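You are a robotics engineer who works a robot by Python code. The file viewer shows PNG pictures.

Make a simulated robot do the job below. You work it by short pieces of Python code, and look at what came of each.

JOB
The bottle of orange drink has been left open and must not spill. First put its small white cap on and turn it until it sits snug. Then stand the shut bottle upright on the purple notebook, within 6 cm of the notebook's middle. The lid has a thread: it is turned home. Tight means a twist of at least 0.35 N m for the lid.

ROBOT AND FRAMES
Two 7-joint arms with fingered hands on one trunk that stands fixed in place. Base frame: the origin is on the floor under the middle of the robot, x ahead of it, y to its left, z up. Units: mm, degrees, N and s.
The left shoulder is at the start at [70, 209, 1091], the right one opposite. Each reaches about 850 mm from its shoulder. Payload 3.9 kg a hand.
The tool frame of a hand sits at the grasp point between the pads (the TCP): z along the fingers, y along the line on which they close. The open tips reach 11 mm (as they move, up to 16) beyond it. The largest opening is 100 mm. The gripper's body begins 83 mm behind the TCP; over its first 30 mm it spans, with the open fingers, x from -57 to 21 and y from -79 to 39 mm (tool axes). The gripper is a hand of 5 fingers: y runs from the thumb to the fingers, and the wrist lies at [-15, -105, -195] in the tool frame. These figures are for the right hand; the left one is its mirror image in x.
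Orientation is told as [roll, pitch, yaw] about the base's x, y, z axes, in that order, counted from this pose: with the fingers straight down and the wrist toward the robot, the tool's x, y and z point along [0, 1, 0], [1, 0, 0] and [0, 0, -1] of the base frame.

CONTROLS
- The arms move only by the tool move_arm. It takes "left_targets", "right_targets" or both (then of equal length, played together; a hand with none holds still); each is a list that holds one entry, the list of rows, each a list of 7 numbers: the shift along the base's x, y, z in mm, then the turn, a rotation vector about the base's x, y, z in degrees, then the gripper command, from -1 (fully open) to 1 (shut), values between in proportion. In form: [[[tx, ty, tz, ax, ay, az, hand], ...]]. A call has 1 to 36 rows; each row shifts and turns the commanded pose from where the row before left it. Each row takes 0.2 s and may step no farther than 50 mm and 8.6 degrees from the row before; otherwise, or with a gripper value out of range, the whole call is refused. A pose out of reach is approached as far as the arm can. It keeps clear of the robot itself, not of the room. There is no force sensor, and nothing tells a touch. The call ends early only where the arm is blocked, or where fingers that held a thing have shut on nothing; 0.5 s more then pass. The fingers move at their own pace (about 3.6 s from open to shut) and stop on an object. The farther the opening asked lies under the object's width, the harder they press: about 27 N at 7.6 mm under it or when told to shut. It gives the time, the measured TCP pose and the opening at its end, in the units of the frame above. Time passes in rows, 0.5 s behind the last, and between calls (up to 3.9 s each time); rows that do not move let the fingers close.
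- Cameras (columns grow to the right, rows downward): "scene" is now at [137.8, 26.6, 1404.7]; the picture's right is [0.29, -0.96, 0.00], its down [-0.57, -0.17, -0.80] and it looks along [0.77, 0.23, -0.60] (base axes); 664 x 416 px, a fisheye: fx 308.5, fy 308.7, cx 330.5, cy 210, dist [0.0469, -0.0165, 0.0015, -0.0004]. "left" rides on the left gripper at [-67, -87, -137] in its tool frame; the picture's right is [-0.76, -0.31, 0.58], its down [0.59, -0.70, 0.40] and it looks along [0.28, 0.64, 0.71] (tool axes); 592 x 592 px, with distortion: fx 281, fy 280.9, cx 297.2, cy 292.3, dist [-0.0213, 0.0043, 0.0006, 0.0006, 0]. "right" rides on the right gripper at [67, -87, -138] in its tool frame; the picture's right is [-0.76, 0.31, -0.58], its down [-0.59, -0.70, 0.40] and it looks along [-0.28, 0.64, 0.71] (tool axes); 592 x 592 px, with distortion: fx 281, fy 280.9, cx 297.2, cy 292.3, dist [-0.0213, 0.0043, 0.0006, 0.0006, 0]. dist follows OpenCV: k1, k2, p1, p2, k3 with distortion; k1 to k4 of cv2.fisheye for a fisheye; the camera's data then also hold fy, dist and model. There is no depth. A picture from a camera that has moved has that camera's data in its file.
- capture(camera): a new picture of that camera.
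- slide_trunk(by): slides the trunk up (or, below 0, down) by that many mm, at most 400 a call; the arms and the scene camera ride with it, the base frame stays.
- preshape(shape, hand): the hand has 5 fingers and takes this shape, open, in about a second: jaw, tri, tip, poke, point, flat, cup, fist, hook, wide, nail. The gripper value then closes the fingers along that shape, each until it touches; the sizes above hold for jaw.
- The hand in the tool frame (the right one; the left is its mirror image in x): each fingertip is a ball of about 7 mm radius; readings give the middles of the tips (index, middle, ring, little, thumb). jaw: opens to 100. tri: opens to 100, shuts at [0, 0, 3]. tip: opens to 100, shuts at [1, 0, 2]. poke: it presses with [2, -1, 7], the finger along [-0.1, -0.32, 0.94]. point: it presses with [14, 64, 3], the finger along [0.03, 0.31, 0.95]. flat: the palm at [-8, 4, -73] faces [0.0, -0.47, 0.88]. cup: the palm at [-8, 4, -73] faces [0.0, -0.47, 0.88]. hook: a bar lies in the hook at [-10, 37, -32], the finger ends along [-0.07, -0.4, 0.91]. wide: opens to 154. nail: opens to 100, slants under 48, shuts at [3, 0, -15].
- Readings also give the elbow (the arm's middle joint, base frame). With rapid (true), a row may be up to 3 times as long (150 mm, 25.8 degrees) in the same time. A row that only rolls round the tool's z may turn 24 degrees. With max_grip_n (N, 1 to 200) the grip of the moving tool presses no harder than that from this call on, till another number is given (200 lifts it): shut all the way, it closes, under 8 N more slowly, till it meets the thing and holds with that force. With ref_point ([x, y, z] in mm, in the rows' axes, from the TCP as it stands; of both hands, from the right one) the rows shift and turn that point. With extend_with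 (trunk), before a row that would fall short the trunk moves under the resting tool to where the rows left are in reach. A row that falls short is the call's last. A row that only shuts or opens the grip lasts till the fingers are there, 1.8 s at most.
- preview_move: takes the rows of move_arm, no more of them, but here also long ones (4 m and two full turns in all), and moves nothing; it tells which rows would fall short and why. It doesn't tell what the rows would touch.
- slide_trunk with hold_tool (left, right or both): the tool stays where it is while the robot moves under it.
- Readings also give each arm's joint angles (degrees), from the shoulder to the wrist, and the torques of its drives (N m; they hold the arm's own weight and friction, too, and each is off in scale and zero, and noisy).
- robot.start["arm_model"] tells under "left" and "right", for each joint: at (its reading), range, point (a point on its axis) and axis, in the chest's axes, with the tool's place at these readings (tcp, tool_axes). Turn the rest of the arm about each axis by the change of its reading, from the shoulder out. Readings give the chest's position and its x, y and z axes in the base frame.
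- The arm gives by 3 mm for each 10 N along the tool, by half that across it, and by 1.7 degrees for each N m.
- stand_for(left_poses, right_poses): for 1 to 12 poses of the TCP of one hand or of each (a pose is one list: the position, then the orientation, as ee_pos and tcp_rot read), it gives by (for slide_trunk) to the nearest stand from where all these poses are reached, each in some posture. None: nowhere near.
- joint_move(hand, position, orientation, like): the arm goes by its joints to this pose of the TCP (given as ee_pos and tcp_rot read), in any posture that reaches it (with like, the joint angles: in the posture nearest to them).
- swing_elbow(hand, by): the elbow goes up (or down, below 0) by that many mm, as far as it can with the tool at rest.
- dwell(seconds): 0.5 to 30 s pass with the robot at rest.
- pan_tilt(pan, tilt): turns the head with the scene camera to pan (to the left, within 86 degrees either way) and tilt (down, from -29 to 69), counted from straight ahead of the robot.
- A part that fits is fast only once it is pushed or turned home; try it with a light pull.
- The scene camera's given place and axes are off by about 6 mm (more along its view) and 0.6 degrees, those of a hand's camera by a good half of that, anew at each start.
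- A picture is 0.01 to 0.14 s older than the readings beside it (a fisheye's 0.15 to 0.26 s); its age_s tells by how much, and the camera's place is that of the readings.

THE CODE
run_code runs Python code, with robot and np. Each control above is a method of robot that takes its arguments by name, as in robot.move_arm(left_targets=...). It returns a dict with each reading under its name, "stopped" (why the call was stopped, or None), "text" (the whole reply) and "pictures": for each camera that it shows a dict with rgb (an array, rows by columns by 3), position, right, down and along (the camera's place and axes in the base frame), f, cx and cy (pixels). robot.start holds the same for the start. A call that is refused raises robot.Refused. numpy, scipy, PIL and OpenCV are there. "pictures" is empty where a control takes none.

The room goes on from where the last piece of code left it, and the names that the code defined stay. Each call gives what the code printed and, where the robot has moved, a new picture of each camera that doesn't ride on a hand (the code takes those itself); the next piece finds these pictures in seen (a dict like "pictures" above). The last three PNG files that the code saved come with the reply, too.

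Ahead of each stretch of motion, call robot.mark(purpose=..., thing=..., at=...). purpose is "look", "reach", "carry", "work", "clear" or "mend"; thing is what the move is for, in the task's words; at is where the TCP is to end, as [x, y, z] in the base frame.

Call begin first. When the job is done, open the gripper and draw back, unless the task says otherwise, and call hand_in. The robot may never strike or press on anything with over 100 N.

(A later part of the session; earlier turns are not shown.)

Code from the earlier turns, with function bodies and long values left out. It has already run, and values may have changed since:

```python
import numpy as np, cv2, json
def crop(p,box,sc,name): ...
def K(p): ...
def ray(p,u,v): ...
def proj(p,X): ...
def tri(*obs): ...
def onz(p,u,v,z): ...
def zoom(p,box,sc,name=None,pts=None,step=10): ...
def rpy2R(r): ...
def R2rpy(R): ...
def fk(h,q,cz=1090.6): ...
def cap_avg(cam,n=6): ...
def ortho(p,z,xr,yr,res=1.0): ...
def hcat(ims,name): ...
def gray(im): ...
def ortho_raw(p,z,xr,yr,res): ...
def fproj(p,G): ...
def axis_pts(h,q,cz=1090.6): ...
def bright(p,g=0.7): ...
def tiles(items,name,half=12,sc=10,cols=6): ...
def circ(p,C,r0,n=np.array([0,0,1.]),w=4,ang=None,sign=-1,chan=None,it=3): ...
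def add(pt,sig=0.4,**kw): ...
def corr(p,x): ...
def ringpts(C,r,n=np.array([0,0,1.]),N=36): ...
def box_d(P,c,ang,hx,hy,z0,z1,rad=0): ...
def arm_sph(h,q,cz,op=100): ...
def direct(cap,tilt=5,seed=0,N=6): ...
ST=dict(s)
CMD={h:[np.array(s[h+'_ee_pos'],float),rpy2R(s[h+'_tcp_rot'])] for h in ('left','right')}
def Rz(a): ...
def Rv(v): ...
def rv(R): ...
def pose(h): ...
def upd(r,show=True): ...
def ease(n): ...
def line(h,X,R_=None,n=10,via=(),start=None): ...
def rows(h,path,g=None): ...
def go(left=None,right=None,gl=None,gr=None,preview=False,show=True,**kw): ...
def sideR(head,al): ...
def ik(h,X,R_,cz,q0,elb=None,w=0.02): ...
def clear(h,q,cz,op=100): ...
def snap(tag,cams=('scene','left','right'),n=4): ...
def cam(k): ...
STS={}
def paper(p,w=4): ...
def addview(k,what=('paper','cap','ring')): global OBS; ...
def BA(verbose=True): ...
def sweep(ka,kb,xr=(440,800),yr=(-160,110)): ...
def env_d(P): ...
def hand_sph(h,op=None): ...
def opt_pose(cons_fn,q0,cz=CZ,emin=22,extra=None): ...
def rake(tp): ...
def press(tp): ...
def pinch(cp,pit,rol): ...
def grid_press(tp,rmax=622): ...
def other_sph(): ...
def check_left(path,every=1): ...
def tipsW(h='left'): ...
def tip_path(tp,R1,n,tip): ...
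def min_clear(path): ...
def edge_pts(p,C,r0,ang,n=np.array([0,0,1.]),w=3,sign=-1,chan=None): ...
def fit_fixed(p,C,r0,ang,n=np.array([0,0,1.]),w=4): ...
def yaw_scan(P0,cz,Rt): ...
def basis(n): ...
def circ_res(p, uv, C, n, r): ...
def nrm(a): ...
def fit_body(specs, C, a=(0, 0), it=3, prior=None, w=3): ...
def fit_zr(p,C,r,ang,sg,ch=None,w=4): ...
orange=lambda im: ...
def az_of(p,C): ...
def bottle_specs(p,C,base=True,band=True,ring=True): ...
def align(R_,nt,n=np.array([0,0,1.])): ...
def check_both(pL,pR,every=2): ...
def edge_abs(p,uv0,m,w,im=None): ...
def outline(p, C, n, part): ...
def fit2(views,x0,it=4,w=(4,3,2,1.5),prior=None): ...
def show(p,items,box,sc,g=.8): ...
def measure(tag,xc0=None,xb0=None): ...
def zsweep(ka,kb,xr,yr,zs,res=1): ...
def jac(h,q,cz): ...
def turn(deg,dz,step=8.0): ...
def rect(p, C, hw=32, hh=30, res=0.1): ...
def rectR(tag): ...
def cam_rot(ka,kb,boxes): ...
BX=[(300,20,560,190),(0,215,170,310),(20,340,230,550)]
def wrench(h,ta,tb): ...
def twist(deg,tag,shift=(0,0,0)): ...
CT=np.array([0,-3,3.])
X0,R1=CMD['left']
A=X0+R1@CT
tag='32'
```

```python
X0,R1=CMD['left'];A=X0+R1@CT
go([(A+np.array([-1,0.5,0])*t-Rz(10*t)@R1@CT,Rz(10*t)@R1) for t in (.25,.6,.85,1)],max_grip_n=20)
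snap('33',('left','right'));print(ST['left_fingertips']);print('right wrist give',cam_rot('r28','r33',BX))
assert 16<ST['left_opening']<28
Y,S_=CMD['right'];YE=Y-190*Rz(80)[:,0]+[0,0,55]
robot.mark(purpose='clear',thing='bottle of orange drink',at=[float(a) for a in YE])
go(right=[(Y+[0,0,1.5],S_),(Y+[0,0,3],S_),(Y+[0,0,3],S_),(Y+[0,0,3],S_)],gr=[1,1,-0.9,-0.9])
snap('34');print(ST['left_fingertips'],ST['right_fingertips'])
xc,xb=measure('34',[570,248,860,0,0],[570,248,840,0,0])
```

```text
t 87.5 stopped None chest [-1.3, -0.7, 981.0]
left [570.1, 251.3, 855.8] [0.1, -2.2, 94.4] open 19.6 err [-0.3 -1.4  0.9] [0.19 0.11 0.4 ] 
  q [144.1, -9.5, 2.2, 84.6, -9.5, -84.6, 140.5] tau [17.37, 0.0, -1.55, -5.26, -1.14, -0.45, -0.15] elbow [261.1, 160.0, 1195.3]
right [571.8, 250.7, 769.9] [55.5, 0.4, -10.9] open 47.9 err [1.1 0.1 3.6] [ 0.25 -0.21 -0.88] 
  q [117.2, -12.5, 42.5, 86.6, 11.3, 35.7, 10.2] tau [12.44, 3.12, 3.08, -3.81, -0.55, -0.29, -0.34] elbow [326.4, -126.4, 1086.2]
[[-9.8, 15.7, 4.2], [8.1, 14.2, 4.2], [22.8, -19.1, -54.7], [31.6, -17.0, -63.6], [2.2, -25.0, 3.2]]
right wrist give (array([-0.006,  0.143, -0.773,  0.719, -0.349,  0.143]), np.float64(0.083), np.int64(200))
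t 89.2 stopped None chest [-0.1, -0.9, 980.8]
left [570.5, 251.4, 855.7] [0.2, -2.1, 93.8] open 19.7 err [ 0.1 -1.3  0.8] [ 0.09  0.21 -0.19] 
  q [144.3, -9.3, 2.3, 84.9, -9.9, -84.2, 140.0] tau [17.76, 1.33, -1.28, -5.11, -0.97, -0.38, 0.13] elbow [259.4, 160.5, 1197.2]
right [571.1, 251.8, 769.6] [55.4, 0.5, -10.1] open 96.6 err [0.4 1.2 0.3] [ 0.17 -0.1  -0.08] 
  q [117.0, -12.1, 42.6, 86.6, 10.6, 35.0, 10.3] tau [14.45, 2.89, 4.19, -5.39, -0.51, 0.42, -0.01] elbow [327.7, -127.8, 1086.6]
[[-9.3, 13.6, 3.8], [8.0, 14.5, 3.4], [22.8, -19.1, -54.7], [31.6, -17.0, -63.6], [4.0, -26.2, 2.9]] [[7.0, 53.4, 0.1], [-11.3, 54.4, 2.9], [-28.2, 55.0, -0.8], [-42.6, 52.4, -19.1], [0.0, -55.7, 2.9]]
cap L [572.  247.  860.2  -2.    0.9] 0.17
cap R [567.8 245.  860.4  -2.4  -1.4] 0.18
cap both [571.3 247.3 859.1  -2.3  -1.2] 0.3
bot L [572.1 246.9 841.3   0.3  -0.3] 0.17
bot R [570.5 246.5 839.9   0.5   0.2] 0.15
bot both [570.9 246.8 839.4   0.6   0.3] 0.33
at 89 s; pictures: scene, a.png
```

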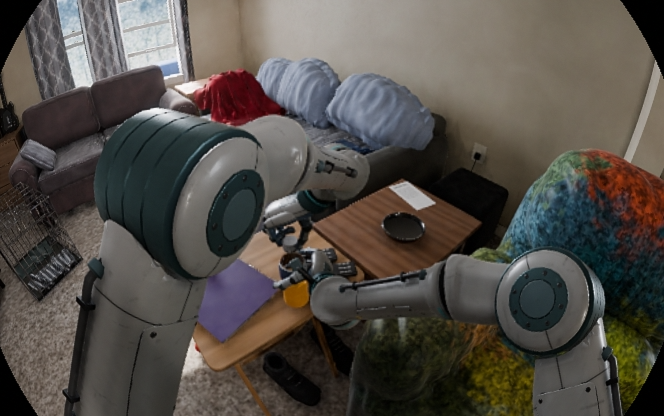

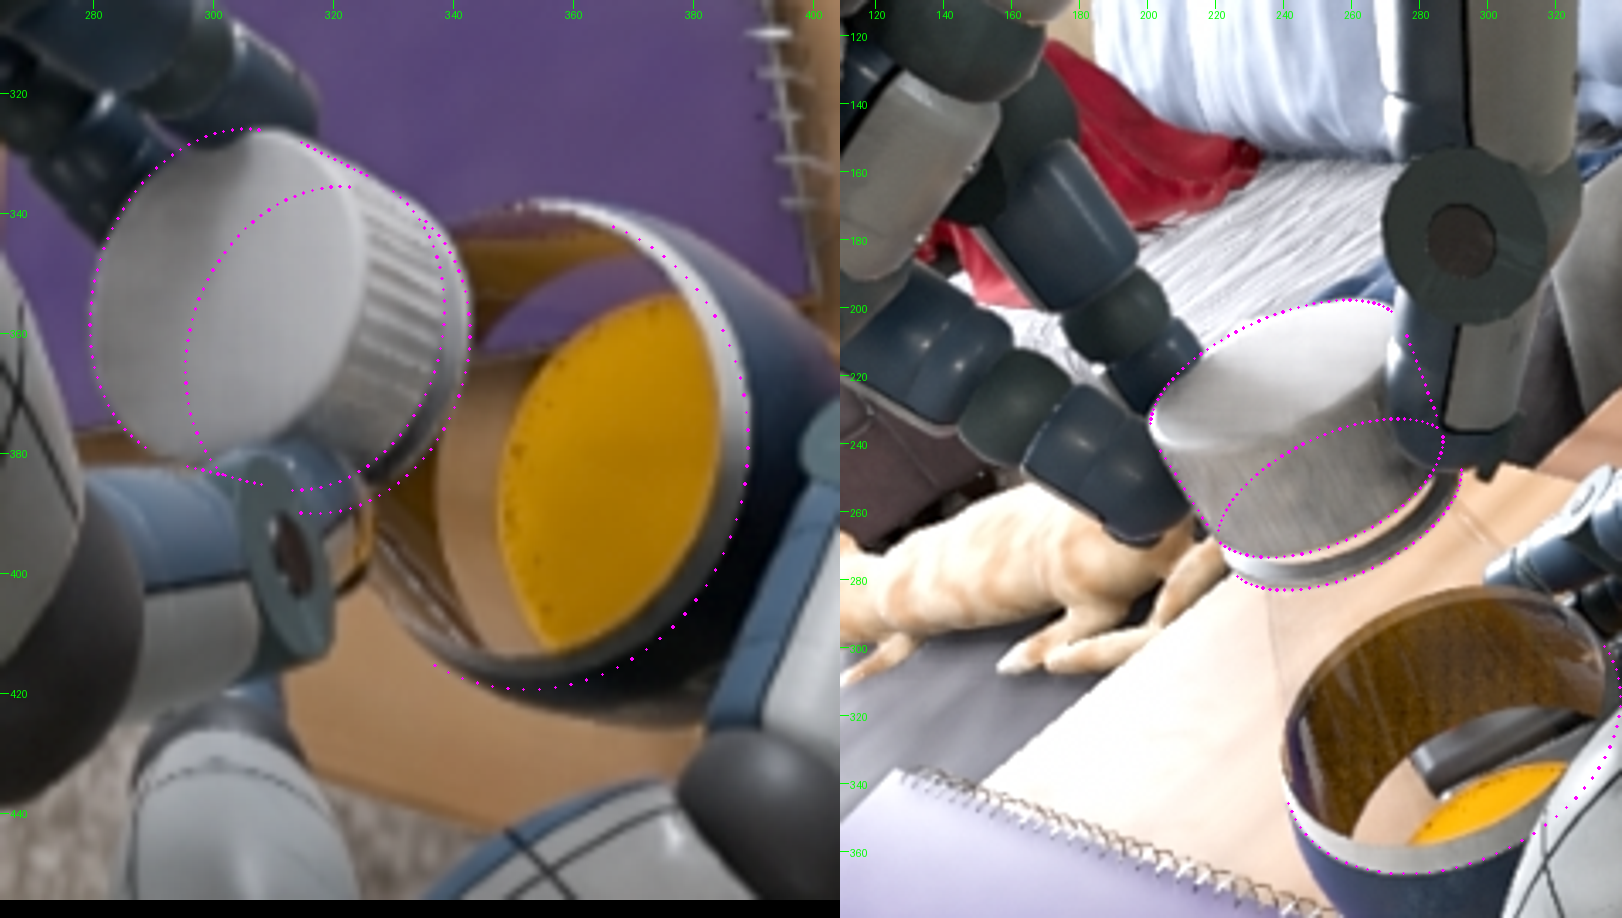

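```python
X0,R1=CMD['left'];TG=np.array([523,438.]);XT=X0+[TG[0]-570.8,TG[1]-247.5,10]
robot.mark(purpose='carry',thing='bottle of orange drink',at=[float(a) for a in XT])
go([(X0+[0,0,d],R1) for d in (1,2.5,4.5,6.5,8)])
snap('35');print(ST['left_fingertips'])
xc,xb=measure('35',[570.5,248,867,0,0],[570.5,248,847,0,0])
xr,e=fit2([(cam('r35'),'ring band base')],xb);print(xr.round(1),e,'base',xr[:3]-181.2*nrm(xr[3:]))
show(cam('r35'),[(xr,'ring band base')],(180,170,420,480),3).save('b.png')
```

```text
t 90.7 stopped None chest [0.3, -0.7, 980.8]
left [568.9, 250.4, 863.6] [0.2, -2.2, 93.9] open 18.4 err [-1.5 -2.3  0.7] [ 0.19  0.21 -0.09] 
  q [145.1, -9.4, 2.3, 84.8, -9.3, -85.0, 139.7] tau [19.57, 0.35, -1.47, -5.84, -1.26, -0.59, 0.15] elbow [255.8, 162.0, 1194.2]
right [571.4, 252.0, 769.3] [55.4, 0.6, -10.1] open 96.6 err [0.7 1.4 0. ] [ 0.19  0.   -0.08] 
  q [117.0, -12.1, 42.6, 86.7, 10.7, 35.0, 10.3] tau [14.45, 3.46, 4.39, -5.18, -0.44, 0.39, -0.12] elbow [327.7, -127.8, 1086.6]
[[-9.5, 14.8, 4.2], [7.9, 13.5, 3.1], [22.2, -19.3, -56.2], [31.6, -17.0, -63.6], [0.5, -25.5, 2.5]]
cap L [572.3 246.7 867.6  -1.9   1.4] 0.21
cap R [569.7 245.3 867.8   0.5  -0.7] 0.24
cap both [571.8 247.1 866.6  -1.4  -1.2] 0.23
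bot L [573.  245.5 850.8   1.   -1.8] 0.16
bot R [571.8 247.5 846.9  -0.3  -0.5] 0.1
bot both [571.8 247.4 847.   -0.2  -0.7] 0.2
[571.8 247.5 846.9  -0.3  -0.5] 0.1 base [572.88434612 248.96890928 665.72407905]
at 91 s; pictures: scene, a.png, b.png
```

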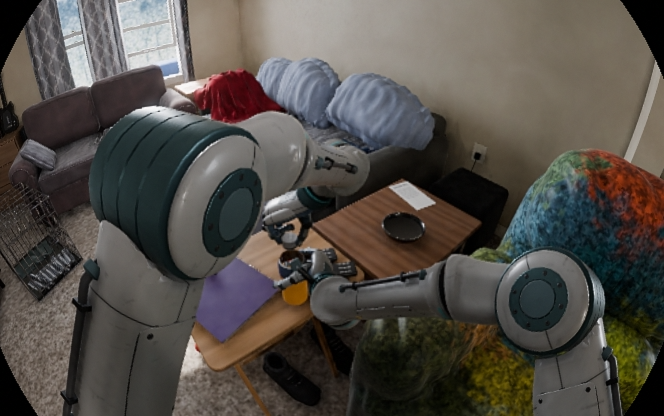

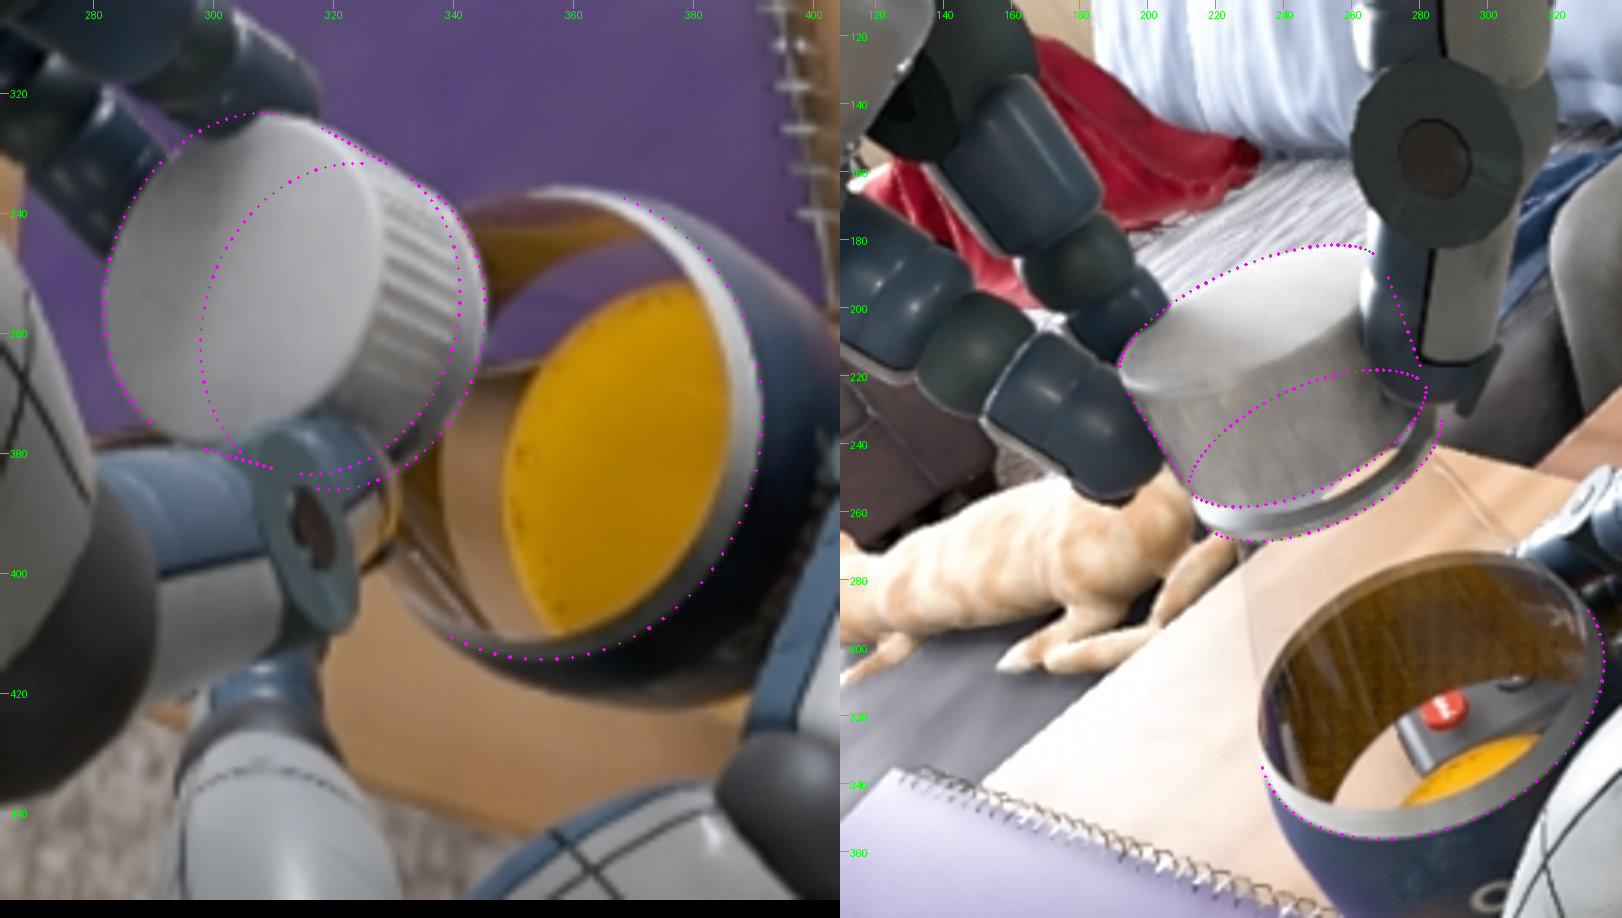

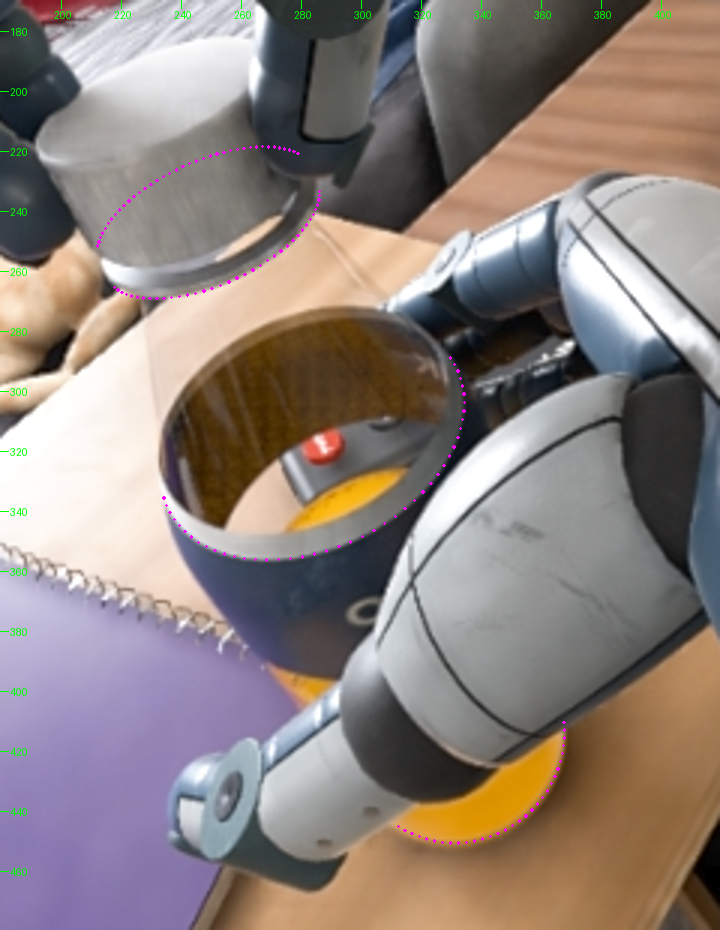

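```python
X0,R1=CMD['left'];XT=X0+[TG[0]-571.8,TG[1]-247.7,669.5-665.7]
N=20
pL=line('left',XT+[0,0,4],R1,N,via=[X0+[0,0,30],X0+[-5,15,36],XT+[0,0,30],XT+[0,0,22]])
Y,S_=CMD['right'];YE=Y-140*Rz(80)[:,0]+[0,0,40];pR=line('right',YE,S_,12)+[(YE,S_)]*(N-12)
for (X,_),(Yr,_) in zip(pL,pR):
    B=X-X0+[571.8,247.7,665.7];th=Yr+S_@[0,-55.7,2.9]
    print(B.round(),{k:int(v.min()) for k,v in env_d(np.vstack([ringpts(B,32),B])).items() if v.min()<30},int(np.linalg.norm((th-B)[:2])-32-8))
pv=robot.preview_move(left_targets=[rows('left',pL)],right_targets=[rows('right',pR)])['text'];print(pv);assert pv.startswith('every row')
robot.mark(purpose='carry',thing='bottle of orange drink',at=[float(a) for a in XT])
go(pL,pR)
snap('36');print(ST['left_fingertips'])
xb,e=fit2([(cam('l36'),'ring band'),(cam('r36'),'ring band base')],[TG[0],TG[1],854.5,0,0]);print(xb.round(1),e,'base',xb[:3]-181.2*nrm(xb[3:]))
hcat([show(cam('l36'),[(xb,'ring band base')],(150,200,550,550),2.3),show(cam('r36'),[(xb,'ring band base')],(0,150,300,550),2.2)],'a.png')
```

```text
[572. 248. 668.] {'light': 6, 'rem': 13, 'nb': 17} 17
[572. 248. 672.] {'light': 10, 'rem': 13, 'nb': 17} 17
[571. 250. 677.] {'light': 16, 'rem': 12, 'nb': 17} 19
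[570. 255. 683.] {'light': 22, 'rem': 12, 'nb': 17} 27
[568. 263. 688.] {'light': 26, 'rem': 13, 'nb': 18} 41
[565. 275. 691.] {'rem': 14, 'nb': 21} 61
[561. 290. 694.] {'rem': 16, 'nb': 23} 86
[556. 308. 695.] {'rem': 23, 'nb': 25} 115
[551. 327. 696.] {'nb': 26} 147
[546. 348. 696.] {'nb': 26} 177
[541. 368. 696.] {'nb': 25} 203
[536. 387. 695.] {'nb': 24} 225
[532. 403. 693.] {'nb': 23} 241
[528. 417. 691.] {'light': 29, 'nb': 20} 254
[526. 427. 688.] {'light': 27, 'nb': 18} 264
[524. 434. 685.] {'light': 23, 'nb': 14} 270
[523. 437. 681.] {'light': 19, 'nb': 10} 273
[523. 438. 677.] {'light': 16, 'nb': 7} 274
[523. 438. 675.] {'light': 13, 'nb': 4} 274
[523. 438. 674.] {'light': 12, 'nb': 3} 274
every row is in reach
left fingertips at the last pose, as now bent (base frame): [[530.0, 456.0, 868.0], [512.0, 453.0, 869.0], [499.0, 419.0, 926.0], [490.0, 420.0, 934.0], [523.0, 416.0, 867.0]]
right fingertips at the last pose, as now bent (base frame): [[600.0, 108.0, 814.0], [600.0, 100.0, 798.0], [599.0, 88.0, 785.0], [591.0, 64.0, 785.0], [493.0, 126.0, 808.0]]
t 95.8 stopped None chest [0.3, -0.5, 980.5]
left [520.5, 442.0, 871.0] [0.2, -2.2, 93.9] open 19.9 err [-1.1 -1.   0.3] [ 0.19  0.21 -0.09] 
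  q [153.2, 9.0, -11.9, 95.2, -30.1, -70.1, 125.6] tau [16.71, -6.33, -0.17, -6.43, -1.34, -0.43, 0.19] elbow [225.4, 259.6, 1221.0]
right [548.6, 113.3, 808.2] [55.4, 0.6, -10.1] open 96.6 err [ 2.2  0.5 -1.1] [ 0.19  0.   -0.08] 
  q [128.1, 13.4, 39.4, 113.7, -4.0, 36.9, 12.3] tau [13.8, 0.75, 4.85, -4.02, -0.39, 0.49, -0.04] elbow [308.3, -257.1, 1137.8]
[[-10.8, 15.2, 4.3], [9.6, 13.5, 3.1], [22.2, -19.3, -56.2], [31.6, -17.0, -63.6], [0.2, -24.9, 3.6]]
[522.9 438.1 855.3   0.1  -1.2] 0.16 base [522.55461793 441.74107703 674.09236944]
at 96 s; pictures: scene, a.png
```

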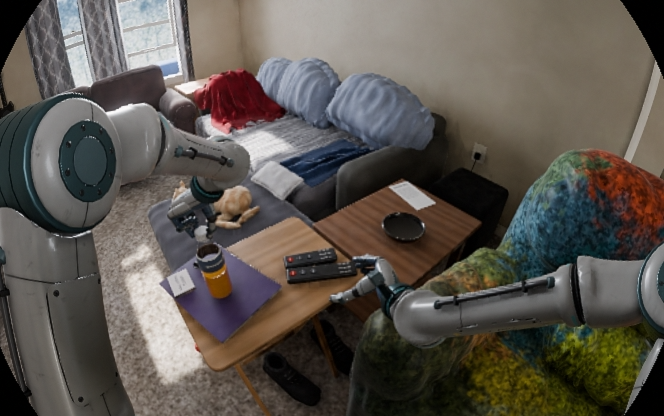

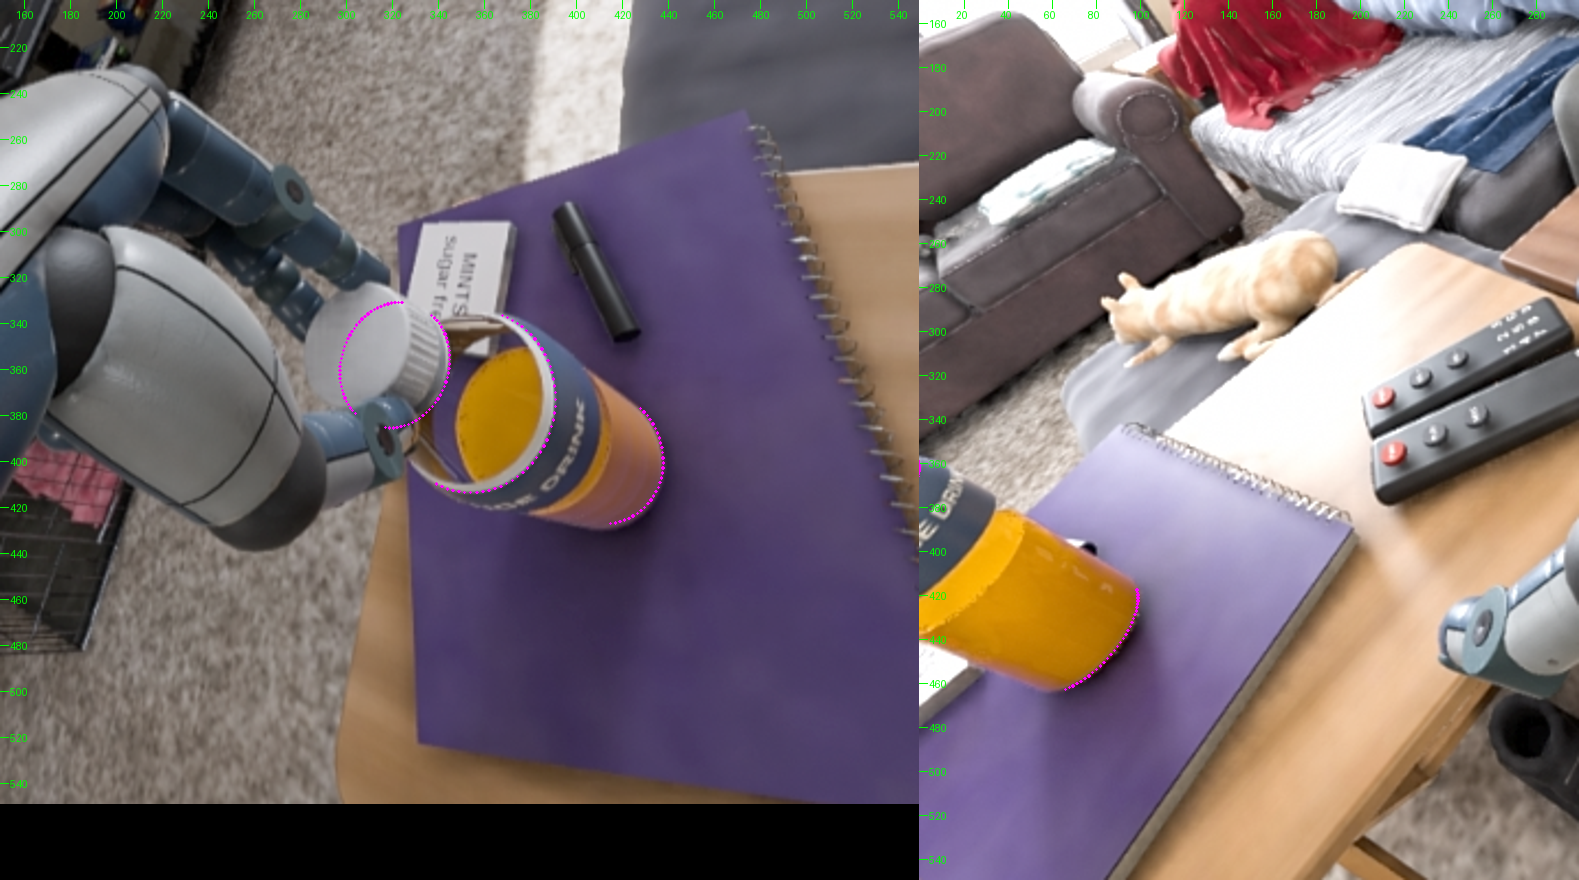

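```python
X0,R1=CMD['left']
go([(X0+[0,d*0.35,-d],R1) for d in (1.8,3.6,5,6)])
snap('37');print(ST['left_fingertips'],wrench('left','36','37'))
xb,e=fit2([(cam('l37'),'ring band'),(cam('r37'),'ring band base')],[523,440,850,0,0]);print(xb.round(1),e,'base',xb[:3]-181.2*nrm(xb[3:]))
hcat([zoom(cam(k),(20,380,130,490),7,step=20) for k in ('r36','r37')],'a.png')
```

```text
t 96.9 stopped None chest [-0.4, -1.1, 980.6]
left [521.4, 444.1, 869.3] [0.1, -2.2, 93.9] open 19.9 err [-0.2 -1.   4.6] [ 0.19  0.11 -0.1 ] 
  q [152.8, 9.1, -12.1, 95.2, -30.4, -69.4, 125.6] tau [13.25, -5.29, -0.12, -4.81, -0.56, -0.14, 0.13] elbow [225.1, 261.1, 1220.6]
right [548.1, 112.8, 808.7] [55.4, 0.5, -10.1] open 96.6 err [ 1.7  0.  -0.6] [ 0.17 -0.1  -0.08] 
  q [128.1, 13.4, 39.4, 113.7, -4.1, 36.9, 12.3] tau [13.32, 0.92, 5.14, -4.2, -0.45, 0.44, -0.05] elbow [308.3, -257.1, 1137.8]
[[-10.8, 15.2, 4.3], [9.6, 13.5, 3.1], [22.2, -19.3, -56.2], [31.6, -17.0, -63.6], [0.2, -24.9, 3.6]] [ 0.13 -0.4  -5.9  -0.06  0.05  0.06]
[522.9 440.5 853.4   0.3  -0.1] 0.12 base [521.98035008 440.69745504 672.15767349]
at 97 s; pictures: scene, a.png
```

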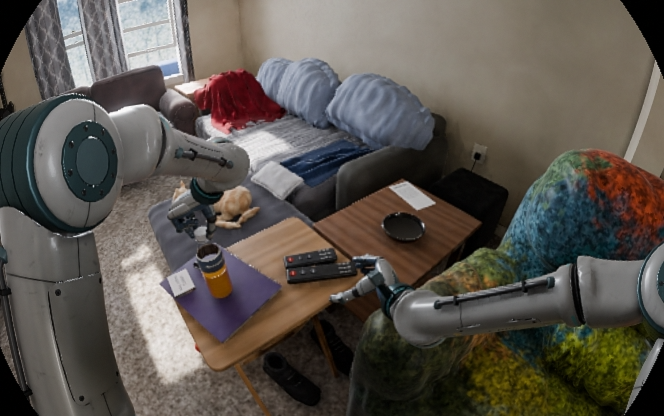

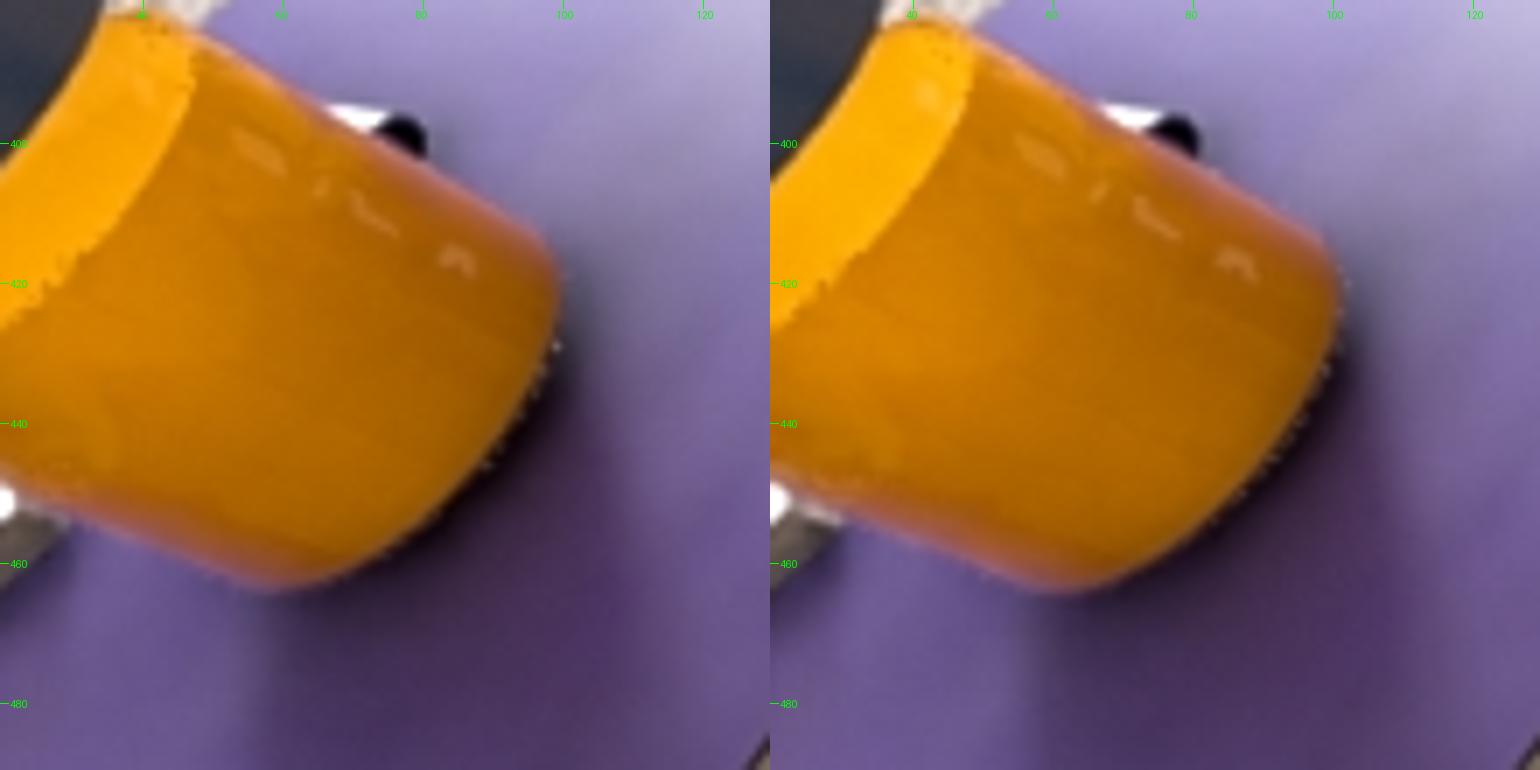

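```python
X0,R1=CMD['left'];X1=X0+[0,0,2.5];XE=X1+[-15,-25,115]
robot.mark(purpose='clear',thing='bottle of orange drink',at=[float(a) for a in XE])
pL=[(X1,R1)]*3+line('left',XE,R1,10,via=[X1+[0,0,80]],start=(X1,R1))
pv=robot.preview_move(left_targets=[rows('left',pL)])['text'];assert pv.startswith('every row'),pv
go(pL,gl=[1,-0.3,-0.3]+[-1]*10)
snap('38',n=6)
xb,e=fit2([(cam('l38'),'band base'),(cam('r38'),'base'),(cam('s38'),'band base')],[522.5,440.6,853.4,0,0]);print(xb.round(1),e,'base',xb[:3]-181.2*nrm(xb[3:]))
hcat([zoom(bright(cam('l38')),(250,250,560,560),2.8,step=50),zoom(bright(cam('s38')),(140,190,390,370),4.5,step=50)],'a.png')
hcat([ortho(cam(k),672,(350,820),(80,660),0.7) for k in ('s1','s38')],'b.png')
```

```text
t 100.8 stopped None chest [-0.0, -0.7, 980.3]
left [505.0, 418.0, 982.6] [0.1, -2.2, 93.9] open 99.6 err [-1.6 -2.1  0.4] [ 0.19  0.11 -0.1 ] 
  q [164.5, 5.9, -10.2, 91.6, -19.4, -85.8, 121.5] tau [13.24, -5.51, -0.02, -6.05, -0.91, -0.39, 0.08] elbow [175.5, 240.2, 1247.7]
right [548.3, 112.9, 808.6] [55.4, 0.5, -10.1] open 96.6 err [ 1.9  0.1 -0.7] [ 0.17 -0.1  -0.08] 
  q [128.2, 13.4, 39.4, 113.8, -4.0, 36.8, 12.3] tau [13.64, 0.81, 5.08, -3.97, -0.44, 0.44, -0.05] elbow [308.3, -257.1, 1137.8]
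[522.4 439.6 853.8  -0.1   0.1] 0.12 base [522.87647077 439.24701612 672.62444245]
at 101 s; pictures: scene, a.png, b.png
```

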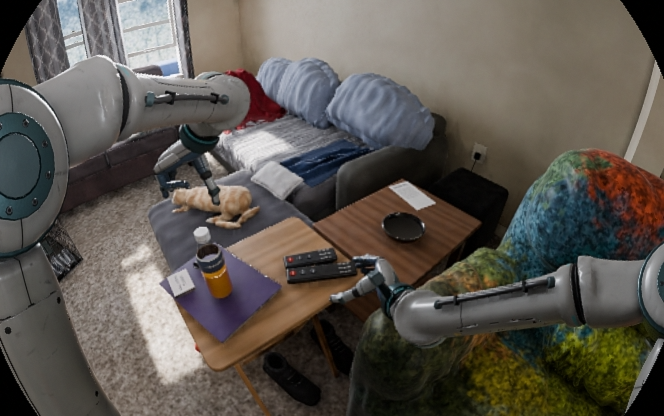

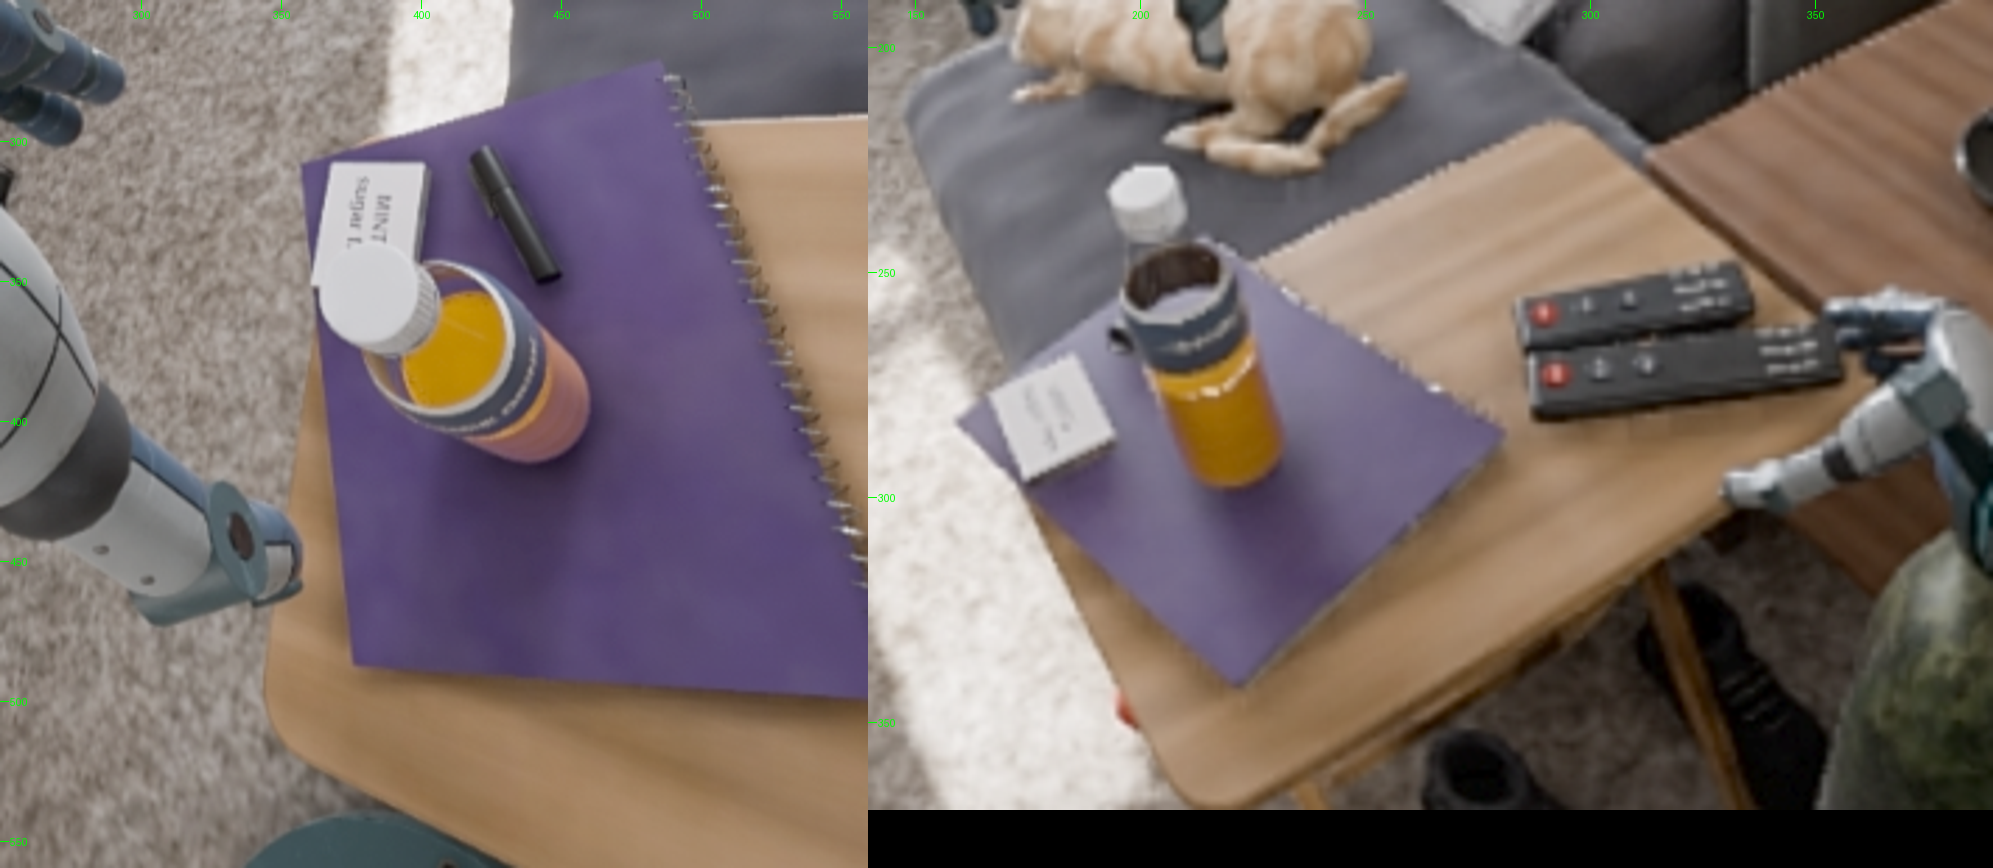

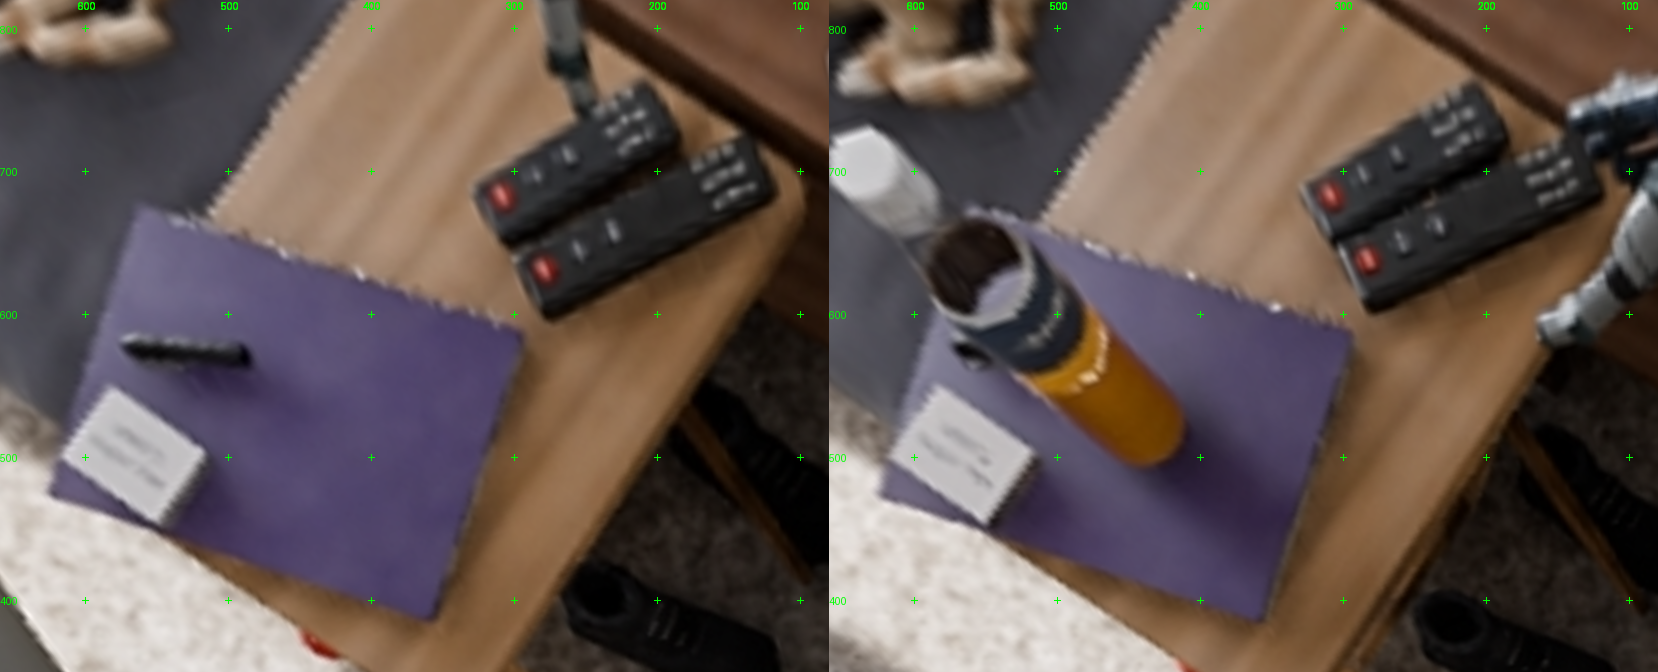

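Request:
hand_in()

```text
Handed in.
```

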